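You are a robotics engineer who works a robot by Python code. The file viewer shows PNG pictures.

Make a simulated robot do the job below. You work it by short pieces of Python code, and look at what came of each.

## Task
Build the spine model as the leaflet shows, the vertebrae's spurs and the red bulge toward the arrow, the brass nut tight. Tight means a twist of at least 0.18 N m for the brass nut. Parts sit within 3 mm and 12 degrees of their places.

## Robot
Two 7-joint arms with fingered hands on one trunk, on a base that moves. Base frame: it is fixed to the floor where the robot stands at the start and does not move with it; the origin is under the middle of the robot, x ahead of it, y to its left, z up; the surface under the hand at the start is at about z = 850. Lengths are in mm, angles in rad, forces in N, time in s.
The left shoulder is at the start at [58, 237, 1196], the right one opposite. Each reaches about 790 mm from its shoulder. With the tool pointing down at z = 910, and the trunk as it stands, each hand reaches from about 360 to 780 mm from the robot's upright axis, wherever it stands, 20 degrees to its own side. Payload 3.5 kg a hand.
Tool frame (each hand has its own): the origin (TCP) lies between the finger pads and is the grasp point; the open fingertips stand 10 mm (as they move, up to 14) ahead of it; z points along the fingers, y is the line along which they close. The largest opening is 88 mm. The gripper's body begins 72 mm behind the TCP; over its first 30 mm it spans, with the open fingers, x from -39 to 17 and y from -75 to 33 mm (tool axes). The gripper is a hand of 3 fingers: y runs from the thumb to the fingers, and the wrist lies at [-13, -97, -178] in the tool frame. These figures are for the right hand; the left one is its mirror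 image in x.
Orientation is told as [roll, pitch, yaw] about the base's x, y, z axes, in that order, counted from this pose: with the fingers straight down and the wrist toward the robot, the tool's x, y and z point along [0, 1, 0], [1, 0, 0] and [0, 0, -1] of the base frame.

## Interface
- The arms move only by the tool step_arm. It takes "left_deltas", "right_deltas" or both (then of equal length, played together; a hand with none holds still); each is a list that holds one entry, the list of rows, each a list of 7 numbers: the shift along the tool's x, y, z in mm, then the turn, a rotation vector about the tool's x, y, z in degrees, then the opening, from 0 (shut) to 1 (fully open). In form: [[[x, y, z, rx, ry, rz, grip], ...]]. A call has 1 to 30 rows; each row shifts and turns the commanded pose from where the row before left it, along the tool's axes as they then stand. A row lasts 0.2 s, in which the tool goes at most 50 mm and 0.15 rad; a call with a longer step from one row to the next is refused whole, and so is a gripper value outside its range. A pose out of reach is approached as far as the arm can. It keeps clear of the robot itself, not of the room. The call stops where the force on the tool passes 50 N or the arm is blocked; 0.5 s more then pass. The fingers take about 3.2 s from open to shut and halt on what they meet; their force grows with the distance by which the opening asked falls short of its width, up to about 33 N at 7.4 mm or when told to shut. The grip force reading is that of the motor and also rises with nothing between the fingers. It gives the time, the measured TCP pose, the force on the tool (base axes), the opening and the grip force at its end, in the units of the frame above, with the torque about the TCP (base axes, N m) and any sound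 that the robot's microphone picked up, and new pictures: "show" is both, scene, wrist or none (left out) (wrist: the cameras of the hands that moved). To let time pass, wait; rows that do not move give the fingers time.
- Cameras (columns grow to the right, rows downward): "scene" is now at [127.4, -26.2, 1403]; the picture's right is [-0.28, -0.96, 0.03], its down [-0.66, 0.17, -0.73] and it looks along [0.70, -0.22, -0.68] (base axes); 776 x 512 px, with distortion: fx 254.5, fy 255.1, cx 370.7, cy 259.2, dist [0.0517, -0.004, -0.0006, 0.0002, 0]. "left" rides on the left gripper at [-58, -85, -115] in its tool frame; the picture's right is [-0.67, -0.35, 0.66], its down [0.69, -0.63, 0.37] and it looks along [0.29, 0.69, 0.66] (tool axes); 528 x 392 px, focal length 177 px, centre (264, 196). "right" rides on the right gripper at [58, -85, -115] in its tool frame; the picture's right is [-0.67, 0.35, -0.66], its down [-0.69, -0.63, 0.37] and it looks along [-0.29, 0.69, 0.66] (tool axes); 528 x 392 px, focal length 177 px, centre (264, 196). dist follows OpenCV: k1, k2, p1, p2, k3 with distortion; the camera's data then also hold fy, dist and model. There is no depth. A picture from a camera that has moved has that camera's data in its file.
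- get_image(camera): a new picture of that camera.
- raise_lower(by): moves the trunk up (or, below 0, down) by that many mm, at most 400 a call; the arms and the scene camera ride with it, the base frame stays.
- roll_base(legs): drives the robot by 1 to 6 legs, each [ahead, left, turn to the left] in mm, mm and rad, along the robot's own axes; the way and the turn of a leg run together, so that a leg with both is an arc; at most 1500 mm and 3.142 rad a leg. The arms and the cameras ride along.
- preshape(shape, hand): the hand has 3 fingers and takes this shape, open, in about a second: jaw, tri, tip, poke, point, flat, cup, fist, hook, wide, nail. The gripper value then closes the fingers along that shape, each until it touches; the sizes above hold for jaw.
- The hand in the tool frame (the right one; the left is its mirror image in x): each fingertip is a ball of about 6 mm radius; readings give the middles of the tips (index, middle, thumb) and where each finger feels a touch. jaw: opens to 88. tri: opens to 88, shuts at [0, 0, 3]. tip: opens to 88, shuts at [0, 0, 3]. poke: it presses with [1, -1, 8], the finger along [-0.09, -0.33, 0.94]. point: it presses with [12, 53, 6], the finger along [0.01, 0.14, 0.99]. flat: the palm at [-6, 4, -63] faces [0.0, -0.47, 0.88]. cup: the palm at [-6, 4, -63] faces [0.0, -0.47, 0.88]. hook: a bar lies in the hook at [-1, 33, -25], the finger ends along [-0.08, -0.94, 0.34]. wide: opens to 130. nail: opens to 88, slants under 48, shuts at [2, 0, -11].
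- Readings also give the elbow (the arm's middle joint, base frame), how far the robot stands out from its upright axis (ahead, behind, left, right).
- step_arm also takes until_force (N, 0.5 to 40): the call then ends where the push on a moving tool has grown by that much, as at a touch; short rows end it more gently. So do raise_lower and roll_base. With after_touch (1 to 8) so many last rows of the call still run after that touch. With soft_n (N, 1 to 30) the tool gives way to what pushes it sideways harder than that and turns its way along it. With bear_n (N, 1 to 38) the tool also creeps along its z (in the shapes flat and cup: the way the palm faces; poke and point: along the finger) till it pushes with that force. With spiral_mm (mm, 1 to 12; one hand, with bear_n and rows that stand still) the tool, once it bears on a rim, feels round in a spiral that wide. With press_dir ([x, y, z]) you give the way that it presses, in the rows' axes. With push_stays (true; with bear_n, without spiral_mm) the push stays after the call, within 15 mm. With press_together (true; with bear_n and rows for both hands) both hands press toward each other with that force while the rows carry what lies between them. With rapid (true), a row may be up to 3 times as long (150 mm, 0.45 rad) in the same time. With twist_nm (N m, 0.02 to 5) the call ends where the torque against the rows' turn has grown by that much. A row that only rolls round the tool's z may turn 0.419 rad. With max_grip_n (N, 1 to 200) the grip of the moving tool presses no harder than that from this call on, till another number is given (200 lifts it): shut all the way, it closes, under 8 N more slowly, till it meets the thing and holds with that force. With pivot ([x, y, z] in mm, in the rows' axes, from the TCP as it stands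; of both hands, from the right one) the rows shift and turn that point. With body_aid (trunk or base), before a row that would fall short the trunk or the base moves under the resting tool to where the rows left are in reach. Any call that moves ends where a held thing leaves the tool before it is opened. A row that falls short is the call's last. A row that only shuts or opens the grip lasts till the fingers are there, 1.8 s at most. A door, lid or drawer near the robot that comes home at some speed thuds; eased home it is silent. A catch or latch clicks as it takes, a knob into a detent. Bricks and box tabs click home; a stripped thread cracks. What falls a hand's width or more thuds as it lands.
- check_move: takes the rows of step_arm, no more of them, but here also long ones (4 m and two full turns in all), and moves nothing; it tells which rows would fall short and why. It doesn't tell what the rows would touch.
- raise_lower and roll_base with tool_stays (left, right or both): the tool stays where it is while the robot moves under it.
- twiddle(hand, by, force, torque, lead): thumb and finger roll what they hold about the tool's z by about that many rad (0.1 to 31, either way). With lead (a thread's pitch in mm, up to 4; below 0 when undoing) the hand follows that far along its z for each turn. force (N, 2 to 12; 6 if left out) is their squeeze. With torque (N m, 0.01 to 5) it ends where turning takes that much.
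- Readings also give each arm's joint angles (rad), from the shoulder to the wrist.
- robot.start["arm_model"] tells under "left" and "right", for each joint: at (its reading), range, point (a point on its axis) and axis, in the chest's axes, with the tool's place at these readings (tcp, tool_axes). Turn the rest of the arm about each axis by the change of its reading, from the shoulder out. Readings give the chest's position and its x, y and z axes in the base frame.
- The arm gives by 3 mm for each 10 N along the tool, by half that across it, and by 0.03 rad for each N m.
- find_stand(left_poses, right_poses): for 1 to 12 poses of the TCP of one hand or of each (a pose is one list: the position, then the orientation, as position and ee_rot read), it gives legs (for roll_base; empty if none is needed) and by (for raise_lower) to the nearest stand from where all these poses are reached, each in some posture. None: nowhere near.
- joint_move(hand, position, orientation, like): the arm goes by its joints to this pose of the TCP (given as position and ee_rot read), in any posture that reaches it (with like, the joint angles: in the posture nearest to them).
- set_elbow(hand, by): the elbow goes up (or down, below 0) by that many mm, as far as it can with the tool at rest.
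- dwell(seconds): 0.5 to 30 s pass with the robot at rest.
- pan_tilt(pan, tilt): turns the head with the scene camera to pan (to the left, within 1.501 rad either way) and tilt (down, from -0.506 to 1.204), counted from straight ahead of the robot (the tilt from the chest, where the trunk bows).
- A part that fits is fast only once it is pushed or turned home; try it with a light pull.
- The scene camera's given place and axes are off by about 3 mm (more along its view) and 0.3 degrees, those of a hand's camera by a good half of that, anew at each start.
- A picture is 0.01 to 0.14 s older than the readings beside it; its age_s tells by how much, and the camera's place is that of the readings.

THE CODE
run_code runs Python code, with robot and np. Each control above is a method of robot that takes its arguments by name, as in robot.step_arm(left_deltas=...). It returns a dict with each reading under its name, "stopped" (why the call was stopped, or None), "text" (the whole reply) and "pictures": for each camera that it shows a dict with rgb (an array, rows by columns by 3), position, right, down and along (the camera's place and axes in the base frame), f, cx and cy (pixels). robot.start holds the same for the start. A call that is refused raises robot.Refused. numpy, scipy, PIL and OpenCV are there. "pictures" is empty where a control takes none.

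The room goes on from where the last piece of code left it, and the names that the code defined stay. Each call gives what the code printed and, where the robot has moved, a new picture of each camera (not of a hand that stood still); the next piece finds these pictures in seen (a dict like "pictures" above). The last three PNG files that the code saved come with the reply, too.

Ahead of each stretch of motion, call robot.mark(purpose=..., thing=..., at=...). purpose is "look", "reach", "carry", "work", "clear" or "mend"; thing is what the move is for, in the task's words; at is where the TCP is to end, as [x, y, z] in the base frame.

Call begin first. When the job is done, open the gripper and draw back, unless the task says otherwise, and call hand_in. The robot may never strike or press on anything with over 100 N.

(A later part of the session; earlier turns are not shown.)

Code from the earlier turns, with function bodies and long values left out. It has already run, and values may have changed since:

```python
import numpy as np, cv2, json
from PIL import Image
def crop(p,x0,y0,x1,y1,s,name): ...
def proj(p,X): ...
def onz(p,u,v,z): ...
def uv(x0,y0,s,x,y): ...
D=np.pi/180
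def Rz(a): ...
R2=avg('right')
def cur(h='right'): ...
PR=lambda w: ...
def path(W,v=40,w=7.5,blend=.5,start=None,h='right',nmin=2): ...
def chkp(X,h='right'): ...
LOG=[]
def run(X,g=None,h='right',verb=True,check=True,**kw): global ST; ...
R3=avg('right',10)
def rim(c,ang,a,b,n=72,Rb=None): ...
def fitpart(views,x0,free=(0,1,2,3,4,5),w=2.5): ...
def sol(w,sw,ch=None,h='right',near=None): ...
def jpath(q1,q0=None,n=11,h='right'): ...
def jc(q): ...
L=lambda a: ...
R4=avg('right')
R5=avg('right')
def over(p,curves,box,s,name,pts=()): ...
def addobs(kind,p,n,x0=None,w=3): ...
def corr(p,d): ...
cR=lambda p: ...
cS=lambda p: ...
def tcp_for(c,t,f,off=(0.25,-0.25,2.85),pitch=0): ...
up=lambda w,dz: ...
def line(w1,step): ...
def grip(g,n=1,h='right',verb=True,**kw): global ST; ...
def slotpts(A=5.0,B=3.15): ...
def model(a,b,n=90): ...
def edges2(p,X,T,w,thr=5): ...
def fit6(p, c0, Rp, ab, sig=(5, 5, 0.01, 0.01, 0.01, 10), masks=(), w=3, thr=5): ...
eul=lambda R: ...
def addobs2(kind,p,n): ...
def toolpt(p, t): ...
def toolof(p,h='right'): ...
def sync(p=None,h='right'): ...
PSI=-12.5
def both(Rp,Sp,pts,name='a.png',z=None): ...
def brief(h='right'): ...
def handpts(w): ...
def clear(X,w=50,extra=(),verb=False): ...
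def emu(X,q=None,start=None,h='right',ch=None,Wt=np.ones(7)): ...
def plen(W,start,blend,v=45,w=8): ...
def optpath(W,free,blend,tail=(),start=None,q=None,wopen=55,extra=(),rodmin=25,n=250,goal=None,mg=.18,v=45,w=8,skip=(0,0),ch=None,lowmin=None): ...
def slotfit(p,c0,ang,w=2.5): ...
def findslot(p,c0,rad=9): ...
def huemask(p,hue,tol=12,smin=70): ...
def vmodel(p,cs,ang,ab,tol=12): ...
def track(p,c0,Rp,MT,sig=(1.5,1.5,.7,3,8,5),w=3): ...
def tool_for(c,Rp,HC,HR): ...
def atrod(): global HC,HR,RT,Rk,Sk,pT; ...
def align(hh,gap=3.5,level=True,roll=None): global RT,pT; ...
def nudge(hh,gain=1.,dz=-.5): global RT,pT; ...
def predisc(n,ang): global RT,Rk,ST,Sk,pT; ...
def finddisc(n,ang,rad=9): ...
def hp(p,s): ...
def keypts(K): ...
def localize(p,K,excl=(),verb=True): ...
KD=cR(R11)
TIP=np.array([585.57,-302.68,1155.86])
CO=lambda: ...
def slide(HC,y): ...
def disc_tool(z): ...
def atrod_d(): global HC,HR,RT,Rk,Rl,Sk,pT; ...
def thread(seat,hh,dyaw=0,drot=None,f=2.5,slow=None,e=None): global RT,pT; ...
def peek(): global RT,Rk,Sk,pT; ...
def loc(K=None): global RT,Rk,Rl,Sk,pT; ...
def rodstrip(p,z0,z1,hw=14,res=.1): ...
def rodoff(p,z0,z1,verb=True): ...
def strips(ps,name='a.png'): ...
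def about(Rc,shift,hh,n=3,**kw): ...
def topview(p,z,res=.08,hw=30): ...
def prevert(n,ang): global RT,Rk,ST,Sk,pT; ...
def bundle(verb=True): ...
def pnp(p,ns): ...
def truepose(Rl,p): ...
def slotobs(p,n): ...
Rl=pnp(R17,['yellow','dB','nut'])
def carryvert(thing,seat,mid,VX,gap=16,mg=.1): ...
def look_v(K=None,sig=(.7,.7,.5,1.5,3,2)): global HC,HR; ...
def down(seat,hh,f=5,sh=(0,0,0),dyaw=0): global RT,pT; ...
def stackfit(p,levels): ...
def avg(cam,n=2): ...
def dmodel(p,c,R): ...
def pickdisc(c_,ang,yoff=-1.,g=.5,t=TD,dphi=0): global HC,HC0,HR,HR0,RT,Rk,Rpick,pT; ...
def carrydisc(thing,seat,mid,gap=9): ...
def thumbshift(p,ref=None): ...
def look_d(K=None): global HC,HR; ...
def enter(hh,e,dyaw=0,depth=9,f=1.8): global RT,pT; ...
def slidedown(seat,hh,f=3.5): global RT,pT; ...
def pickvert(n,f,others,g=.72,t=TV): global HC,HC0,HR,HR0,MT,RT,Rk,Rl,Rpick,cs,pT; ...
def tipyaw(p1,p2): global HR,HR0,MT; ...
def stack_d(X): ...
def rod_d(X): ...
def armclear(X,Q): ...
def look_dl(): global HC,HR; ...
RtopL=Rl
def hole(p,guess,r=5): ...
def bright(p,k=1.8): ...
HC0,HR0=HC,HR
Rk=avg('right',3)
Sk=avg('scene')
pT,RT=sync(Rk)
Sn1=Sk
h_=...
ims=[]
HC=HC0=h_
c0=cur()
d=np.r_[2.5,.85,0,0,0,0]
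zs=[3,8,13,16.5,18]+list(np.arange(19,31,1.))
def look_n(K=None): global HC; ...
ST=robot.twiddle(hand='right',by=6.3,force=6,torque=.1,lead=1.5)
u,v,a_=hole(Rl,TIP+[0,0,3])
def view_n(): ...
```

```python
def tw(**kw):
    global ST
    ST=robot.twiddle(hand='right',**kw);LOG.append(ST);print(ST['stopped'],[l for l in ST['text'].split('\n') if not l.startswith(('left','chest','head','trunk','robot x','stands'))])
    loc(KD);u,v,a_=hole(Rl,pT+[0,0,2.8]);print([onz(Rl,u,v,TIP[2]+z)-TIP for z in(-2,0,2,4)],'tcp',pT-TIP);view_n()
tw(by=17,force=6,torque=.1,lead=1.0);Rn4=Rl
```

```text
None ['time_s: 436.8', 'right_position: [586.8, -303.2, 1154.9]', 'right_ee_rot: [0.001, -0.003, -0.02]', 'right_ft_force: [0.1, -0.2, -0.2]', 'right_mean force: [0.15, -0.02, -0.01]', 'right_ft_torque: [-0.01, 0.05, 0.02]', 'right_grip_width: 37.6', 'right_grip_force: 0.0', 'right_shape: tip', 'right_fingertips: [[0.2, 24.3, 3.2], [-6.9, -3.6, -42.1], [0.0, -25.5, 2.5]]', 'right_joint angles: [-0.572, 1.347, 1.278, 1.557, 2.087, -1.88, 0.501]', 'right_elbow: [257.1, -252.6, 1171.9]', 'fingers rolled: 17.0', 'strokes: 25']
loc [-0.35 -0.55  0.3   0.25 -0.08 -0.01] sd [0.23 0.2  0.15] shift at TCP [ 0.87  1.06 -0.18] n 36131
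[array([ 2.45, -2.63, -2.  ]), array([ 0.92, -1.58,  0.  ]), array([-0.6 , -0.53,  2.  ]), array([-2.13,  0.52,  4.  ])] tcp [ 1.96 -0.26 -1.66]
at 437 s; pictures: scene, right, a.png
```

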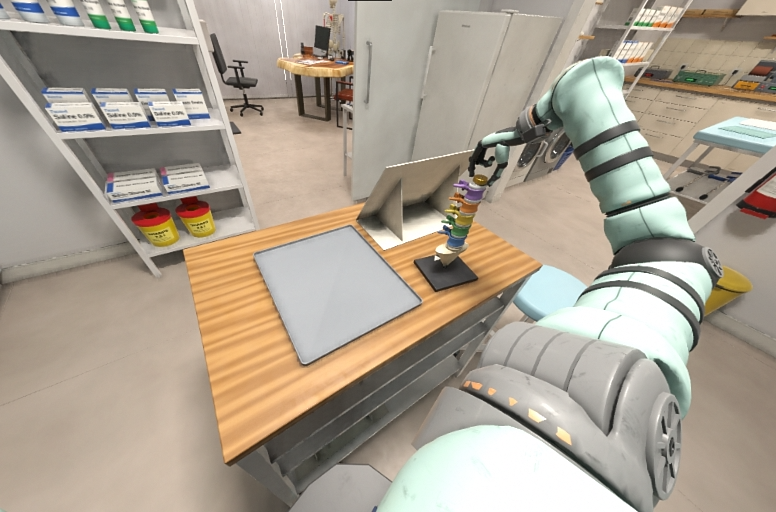

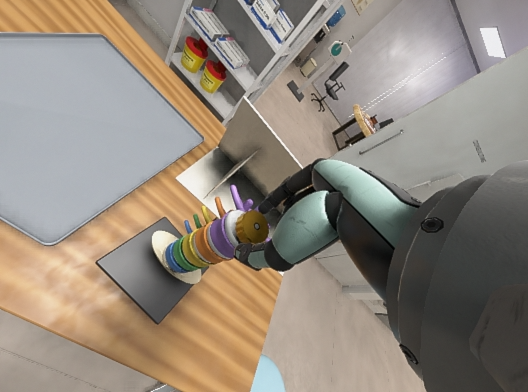

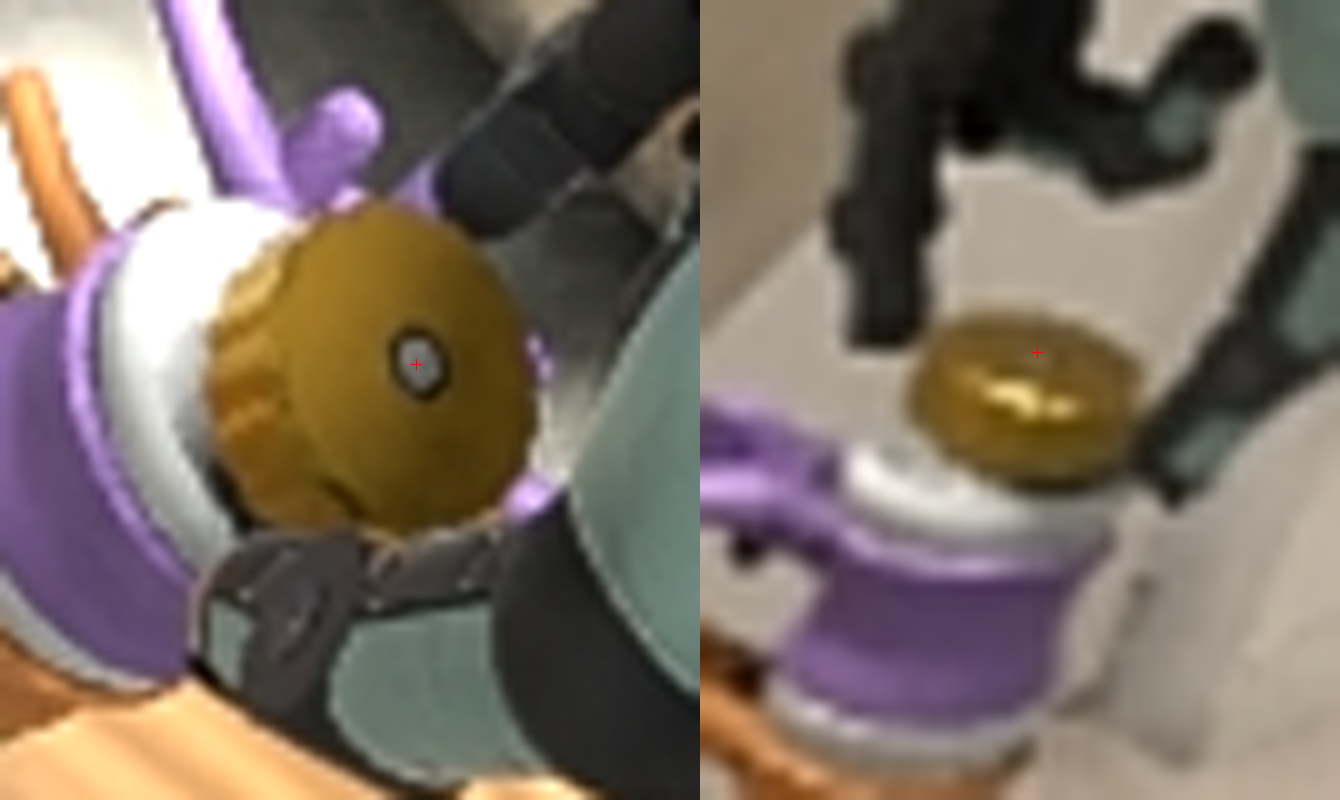

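```python
print({k:v for k,v in ST.items() if not k.startswith(('left','right')) and k not in('text','pictures')})
tw(by=8,force=7,torque=.12,lead=1.25);Rn5=Rl
```

```text
{'stopped': None, 'time_s': 436.8, 'trunk travel left (down, up)': [-264.0, 191.0], 'robot x, y, heading': [160.1, 278.7, 0.253], 'stands out': [599.0, 264.0, 316.0, 705.0], 'chest position': [161.5, 275.3, 1188.8], 'chest axes': [[0.9641, 0.2467, -0.0984], [-0.2477, 0.9688, 0.0021], [0.0958, 0.0224, 0.9951]], 'head pan, tilt': [-0.848, 0.679], 'fingers rolled': 17.0, 'strokes': 25}
the twist at the wrist rose to the torque asked for ['time_s: 457.8', 'right_position: [586.5, -303.0, 1154.5]', 'right_ee_rot: [0.009, -0.007, -0.615]', 'right_ft_force: [-1.1, -0.4, -0.4]', 'right_mean force: [0.26, 0.06, -0.04]', 'right_ft_torque: [-0.01, 0.03, 0.0]', 'right_grip_width: 34.0', 'right_grip_force: 0.1', 'right_shape: tip', 'right_fingertips: [[-0.5, 22.4, 3.3], [-6.9, -3.6, -42.1], [-1.7, -23.8, 2.3]]', 'right_joint angles: [-0.771, 1.382, 1.316, 1.744, 1.82, -1.859, 1.206]', 'right_elbow: [242.2, -248.8, 1197.9]', 'fingers rolled: 1.484', 'strokes: 4', 'stopped: the twist at the wrist rose to the torque asked for']
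loc [-0.57  0.72  1.11  0.16 -0.01  0.08] sd [0.39 0.37 0.28] shift at TCP [ 0.28 -0.33 -1.3 ] n 14554
[array([ 0.6, -2.3, -2. ]), array([-0.09, -0.58,  0.  ]), array([-0.79,  1.14,  2.  ]), array([-1.48,  2.85,  4.  ])] tcp [ 1.42 -0.24 -1.95]
at 458 s; pictures: scene, right, a.png
```

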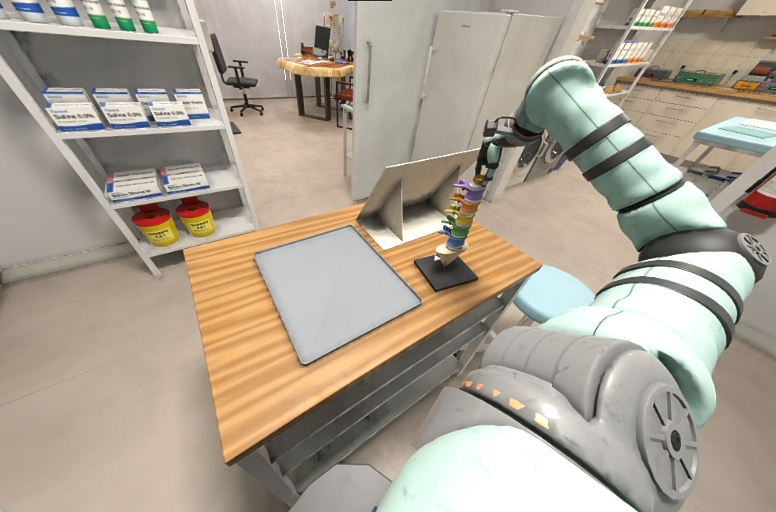

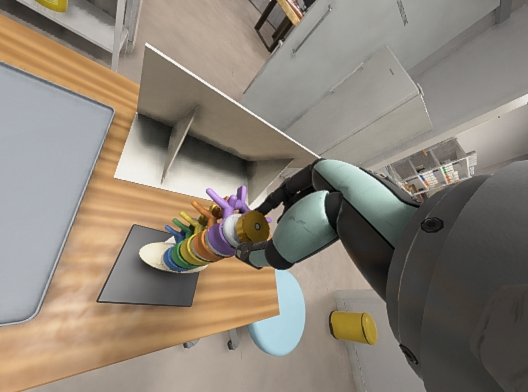

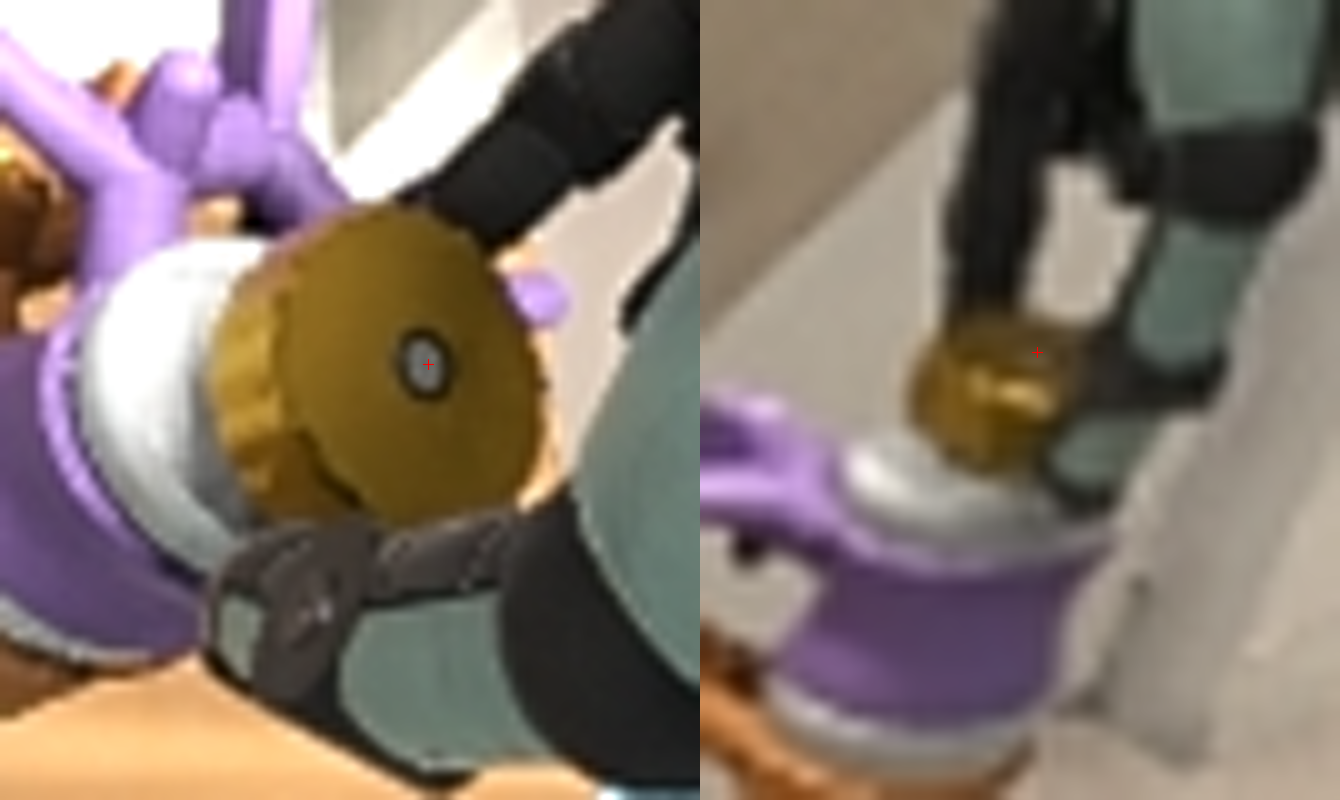

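```python
def standshift(S,ref=Sn1):
    out=[]
    for (u,v) in[(417,261),(436,288),(476,278),(436,258)]:
        f=lambda q,m:cv2.resize(q['rgbf'][v-7-m:v+8+m,u-7-m:u+8+m].mean(2).astype(np.float32),None,fx=8,fy=8,interpolation=cv2.INTER_CUBIC)
        r=cv2.matchTemplate(f(S,6),f(ref,0),cv2.TM_CCOEFF_NORMED);_,mx,_,lc=cv2.minMaxLoc(r);out.append([(lc[0]-48)/8,(lc[1]-48)/8,round(mx,2)])
    print('stand corners px shift',out);return np.abs(np.array(out)[:,:2]).max()
standshift(Sk)
sync(Rk);c0=cur();w0=np.r_[c0[:3]+[-.9,.2,.3],0,0,25]
print(chkp([w0,np.r_[w0[:5],-20],np.r_[w0[:5],-70]]))
run(path([w0],w=16),g=.44,verb=False);brief()
Rk=avg('right');pT,RT=sync(Rk);over(bright(cR(Rk),1.3),[],(235,205,280,250),16,'b.png',[pT+RT@[0,-.8,-1.7]])
u,v,a_=hole(cR(Rk),pT+RT@[0,-.8,-1.7]);print('nut in tool',RT.T@(onz(cR(Rk),u,v,pT[2]+1.7)-pT))
```

```text
stand corners px shift [[-0.125, 0.25, 1.0], [-0.125, 0.125, 0.99], [-0.25, 0.25, 0.97], [-0.125, 0.25, 0.99]]
every row is in reach
None | t 459.7 [ 586.2  -301.8  1155.     -0.06   -0.29   25.1 ] F [0.8, -0.4, 0.7] None T [0.04, 0.0, 0.0] w 38.0 gf 0.0 touch None q [-0.506, 1.419, 1.213, 1.323, 2.409, -2.018, 0.052] {}
nut in tool [-1.28 -0.29 -1.7 ]
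at 460 s; pictures: scene, right, b.png
```

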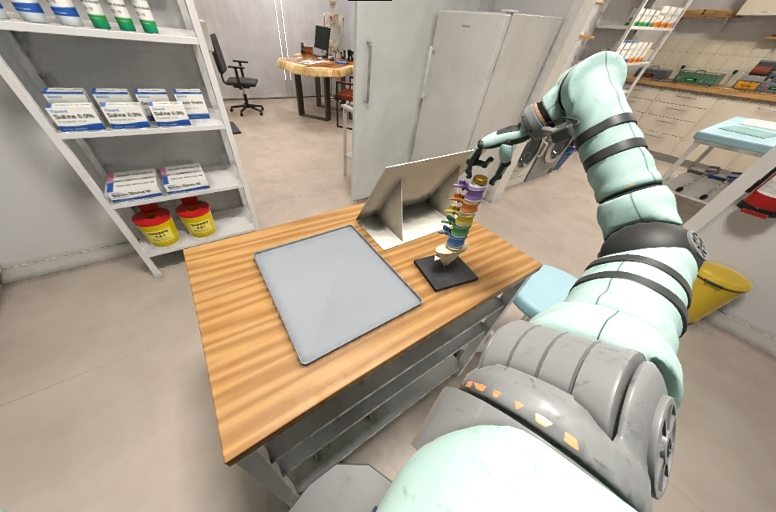

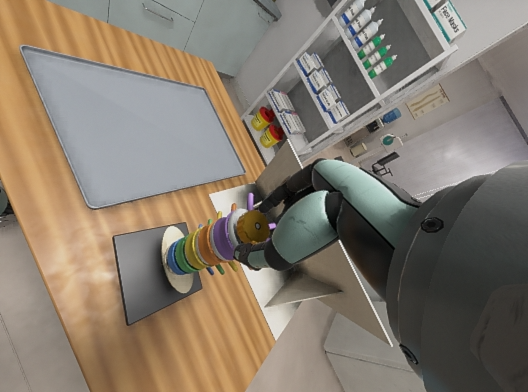

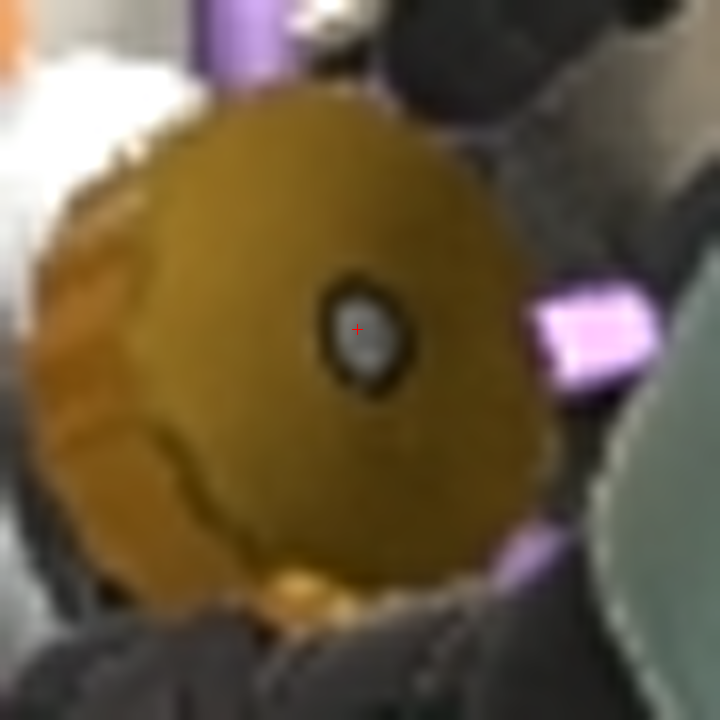

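```python
Rn6=Rk
grip(0,2,verb=False,max_grip_n=22);brief();print(ST['right_fingertips']);T0=ST['right_ft_torque'][2]
Rg0=avg('right')
def turn(deg,tq,step=2.):
    global ST
    ST=robot.step_arm(right_deltas=[[[0,0,0,0,0,step,0.]]*int(round(deg/step))],twist_nm=tq,pivot=[-.3,-.8,0]);LOG.append(ST);brief();print(ST['right_fingertips'])
turn(26,.27)
Rk=avg('right');Sk=avg('scene');standshift(Sk)
Image.fromarray(np.hstack([over(bright(P,1.3),[],(215,190,285,270),10,None) for P in(Rg0,Rk)])).save('a.png')
```

```text
None | t 461.4 [ 586.2  -301.9  1154.6    -0.06   -0.29   25.1 ] F [-1.1, 0.7, 1.2] [-0.07, 0.08, -0.09] T [0.0, 0.03, -0.02] w 22.7 gf 21.7 touch [[0.5, 15.2, 2.9], None, [0.0, -14.2, 1.4]] q [-0.506, 1.419, 1.213, 1.323, 2.409, -2.018, 0.054] {}
[[0.1, 16.9, 2.6], [-6.8, -3.6, -45.4], [-0.3, -17.6, 2.2]]
stopped in row 9 (right hand): the torque grew by the amount asked; the commanded pose is now the measured one | t 464.5 [ 586.3 -301.3 1154.7    0.     0.     9. ] F [0.9, 1.1, 0.0] None T [0.03, -0.03, 0.24] w 22.4 gf 22.0 touch [[1.4, 14.4, 3.0], None, [-1.5, -13.7, 2.2]] q [-0.574, 1.37, 1.269, 1.477, 2.21, -1.899, 0.307] {}
[[1.6, 16.4, 3.1], [-7.0, -2.2, -49.9], [-2.5, -18.1, 2.1]]
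stand corners px shift [[0.0, 0.25, 1.0], [0.0, 0.25, 0.99], [-0.125, 0.25, 0.99], [0.0, 0.25, 0.99]]
at 464 s; pictures: scene, right, a.png
```

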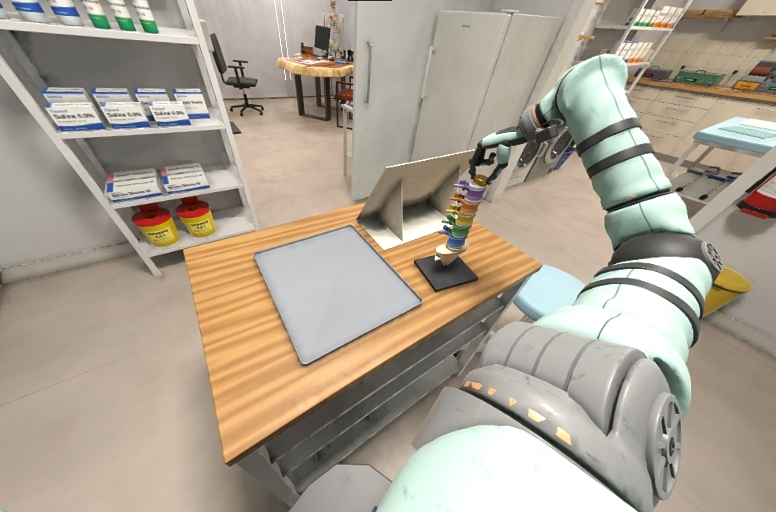

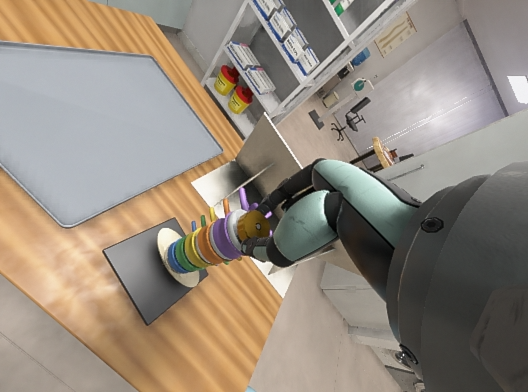

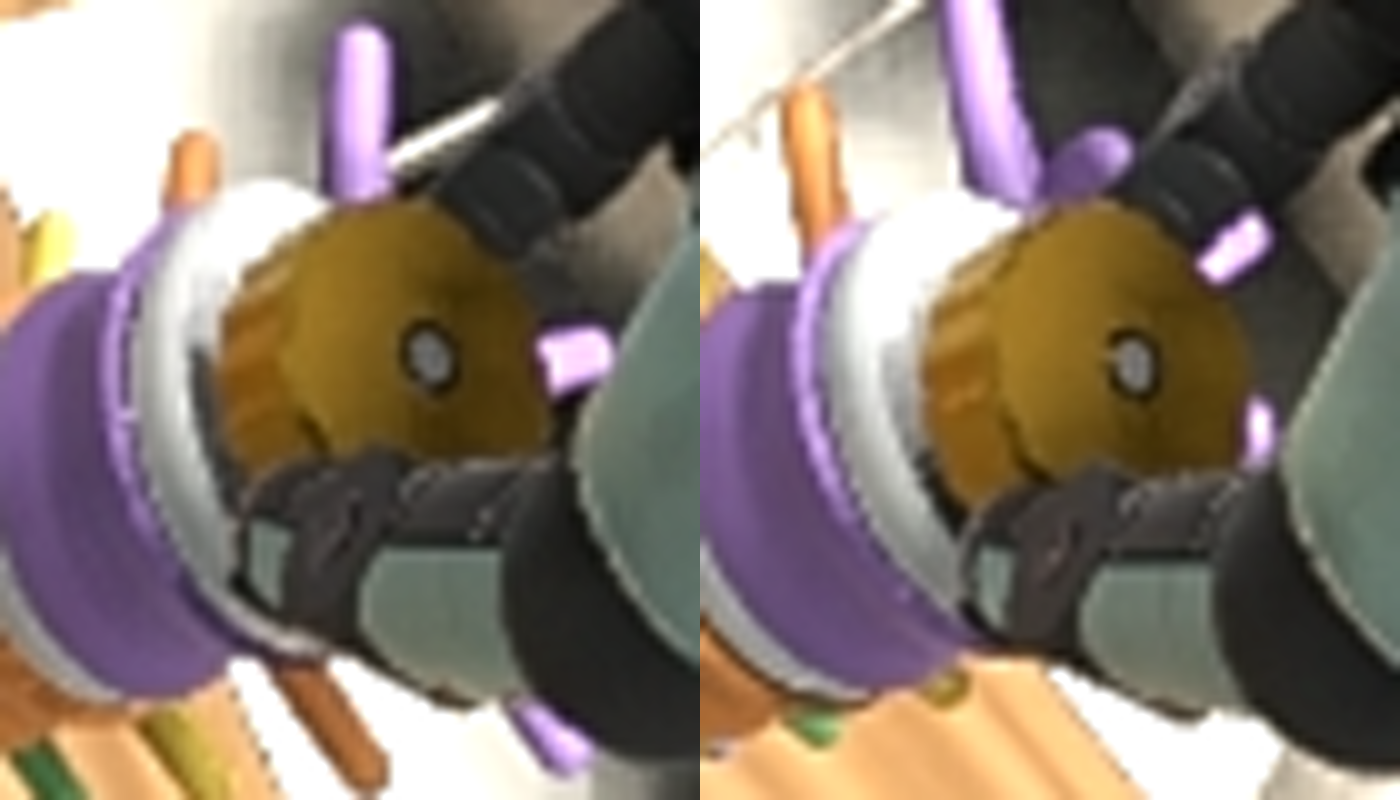

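```python
Ts=[]
for i in range(5):
    ST=robot.dwell(seconds=.5);Ts.append(ST['right_ft_torque']);print(ST['time_s'],ST['right_ft_torque'],ST.get('right_mean force'),ST.get('right_touch'))
print(np.mean(Ts,0),{k:v for k,v in ST.items() if not k.startswith(('left','right')) and k not in robot.start})
```

```text
465.0 [0.04, -0.05, 0.29] [1.85, 0.97, 0.29] [[0.8, 13.7, 2.4], None, [-1.1, -14.1, 2.0]]
465.5 [0.01, 0.05, 0.3] [2.03, 1.13, 0.11] [[-0.3, 13.9, 2.8], None, [0.8, -14.3, 2.2]]
466.0 [-0.03, 0.01, 0.32] [2.16, -0.32, 0.68] [[-1.1, 13.9, 3.1], None, [1.0, -15.2, 2.2]]
466.5 [0.02, 0.0, 0.33] [0.98, -0.62, 0.21] [[-0.3, 13.4, 3.3], None, [0.9, -15.1, 2.1]]
467.1 [0.03, -0.01, 0.24] [0.94, -1.33, 0.45] [[-0.2, 13.7, 3.5], None, [1.1, -14.7, 2.2]]
[0.01 0.   0.3 ] {}
at 467 s; pictures: scene
```

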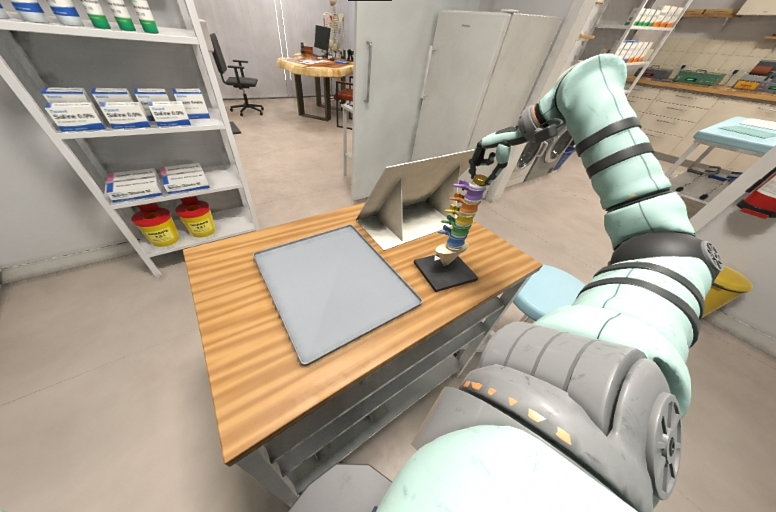

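```python
c0=cur();W=[c0+[-2,0,55,0,0,0],np.r_[515,-325,1250,4,0,2]]
X=path(W,v=30,w=8,blend=.5);clear(X,50);c=chkp(X);print(c)
if c.startswith('every'):
    robot.mark(purpose='clear',thing='brass nut',at=L(W[-1][:3]))
    grip(.52,verb=False);brief()
    X=path(W,v=30,w=8,blend=.5);run(X,g=np.interp(np.arange(len(X)),[0,len(X)-1],[.55,1]),verb=False);brief()
Rk=avg('right',3);Sk=avg('scene');standshift(Sk)
crop(Sk,405,160,505,300,7,'a.png');u,v=proj(cR(Rk),np.r_[TIP[:2],1060])[0].astype(int);crop(Rk,u-70,v-55,u+60,v+65,8,'b.png')
```

```text
card 175 rod [-1, 10, 25, 38, 52, 68, 80] low [1146, 1158, 1178, 1200, 1217, 1229, 1236]
every row is in reach
None | t 468.4 [ 585.5  -302.   1154.      0.      0.17    8.48] F [0.5, -0.5, -0.4] [0.46, -0.36, 0.26] T [0.0, 0.01, 0.04] w 44.7 gf 0.1 touch None q [-0.576, 1.372, 1.267, 1.478, 2.204, -1.895, 0.316] {}
None | t 470.3 [ 514.1  -325.8  1251.2     4.24   -0.17    2.12] F [-0.8, -0.2, -0.8] None T [0.04, -0.01, -0.01] w 81.0 gf 0.0 touch None q [-0.819, 1.438, 1.721, 1.328, 2.475, -2.269, 0.583] {}
stand corners px shift [[-0.125, 0.25, 1.0], [-0.125, 0.125, 0.99], [-0.25, 0.25, 1.0], [-0.125, 0.25, 0.99]]
at 472 s; pictures: scene, right, a.png, b.png
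```

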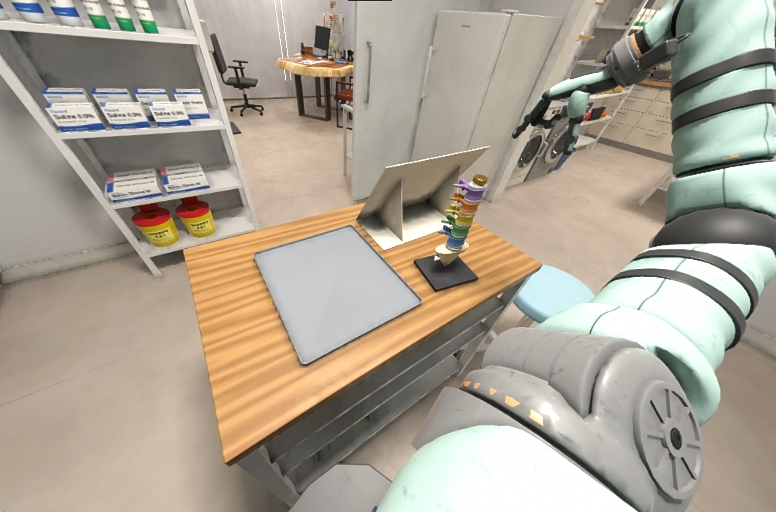

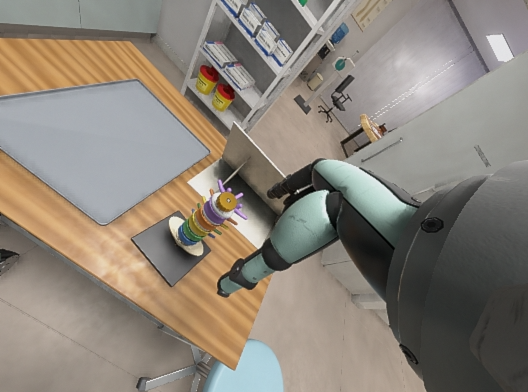

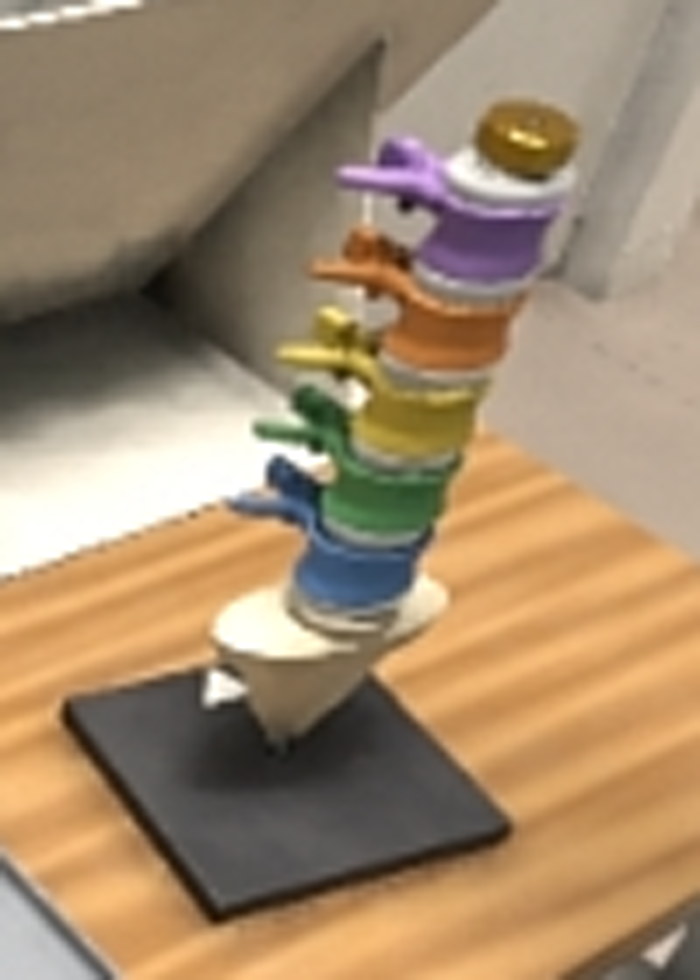

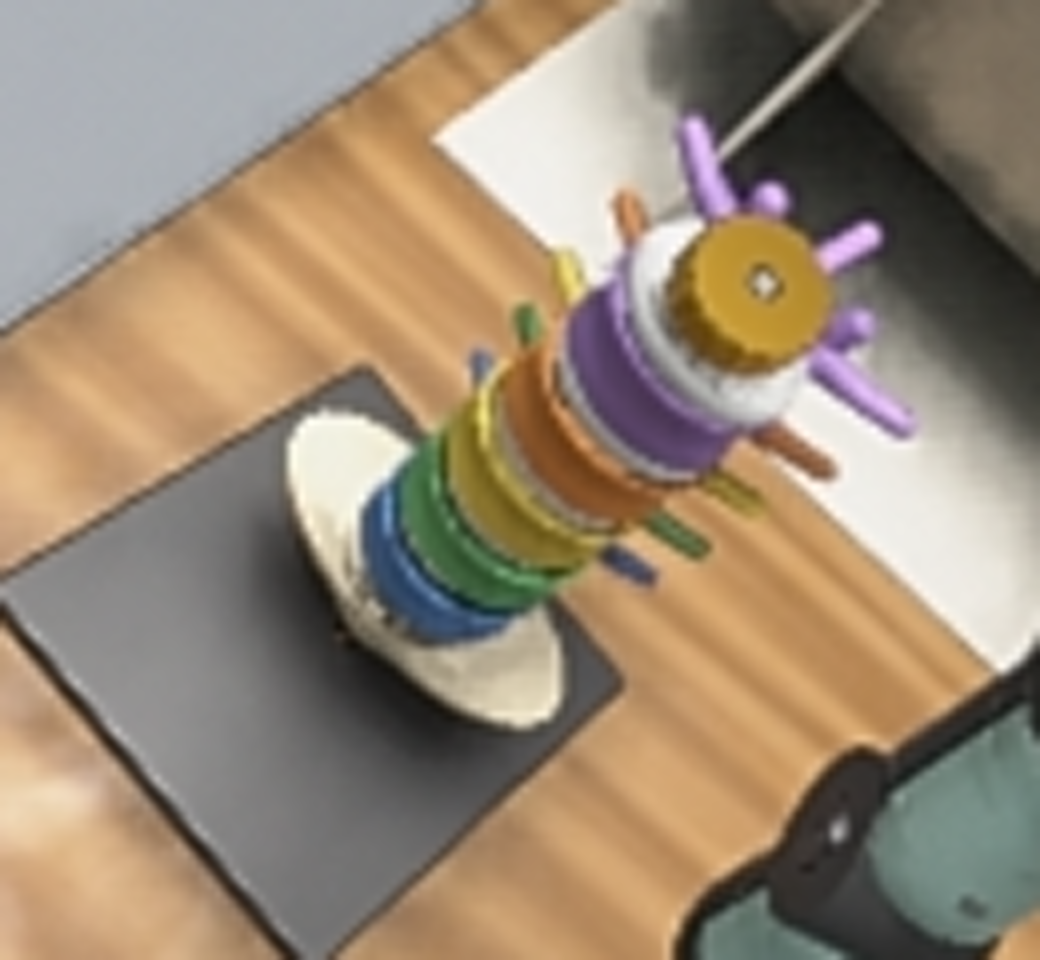

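```python
Image.fromarray(np.vstack([np.hstack([R2['rgb'],R3['rgb']]),np.hstack([R4['rgb'],R5['rgb']])])).resize((1584,1176),Image.LANCZOS).save('a.png')
for s in LOG:
    if 225<s['time_s']<227 and s['pictures']:crop(s['pictures']['right'],420,60,528,200,7,'b.png')
print([ (s['time_s'],k,v) for s in LOG for k,v in s.items() if 'sound' in k or 'heard' in k])
```

```text
[]
at 472 s; pictures: a.png, b.png
```

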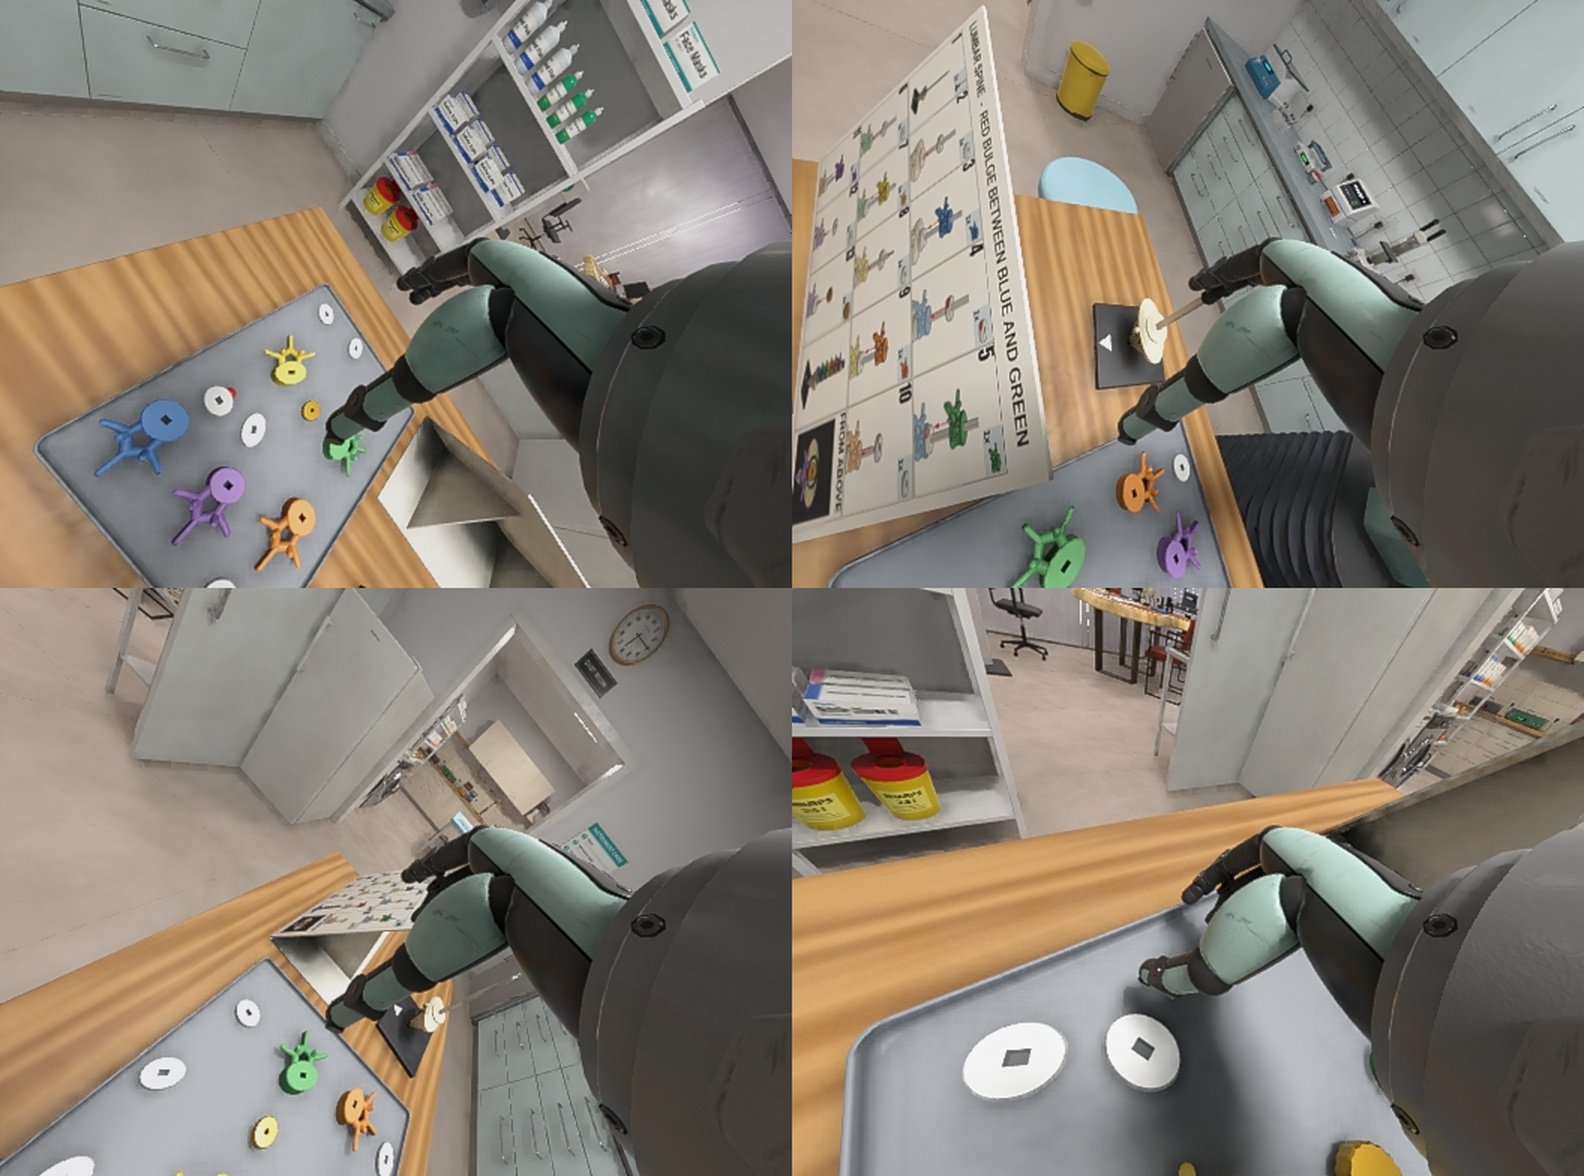

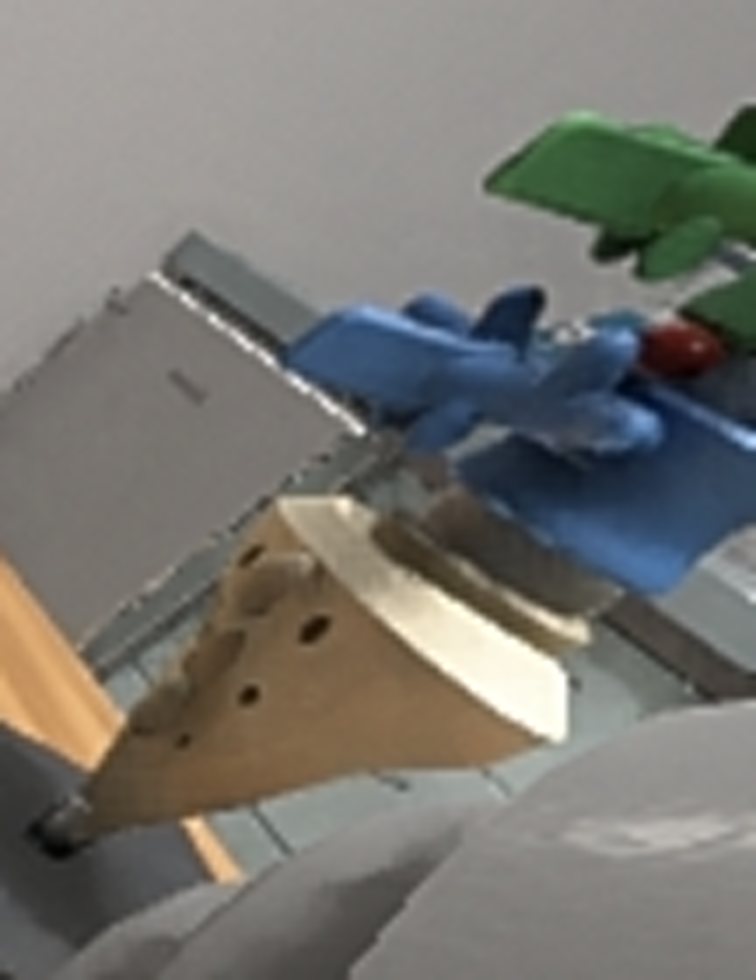

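Request:
hand_in()

```text
Handed in.
```

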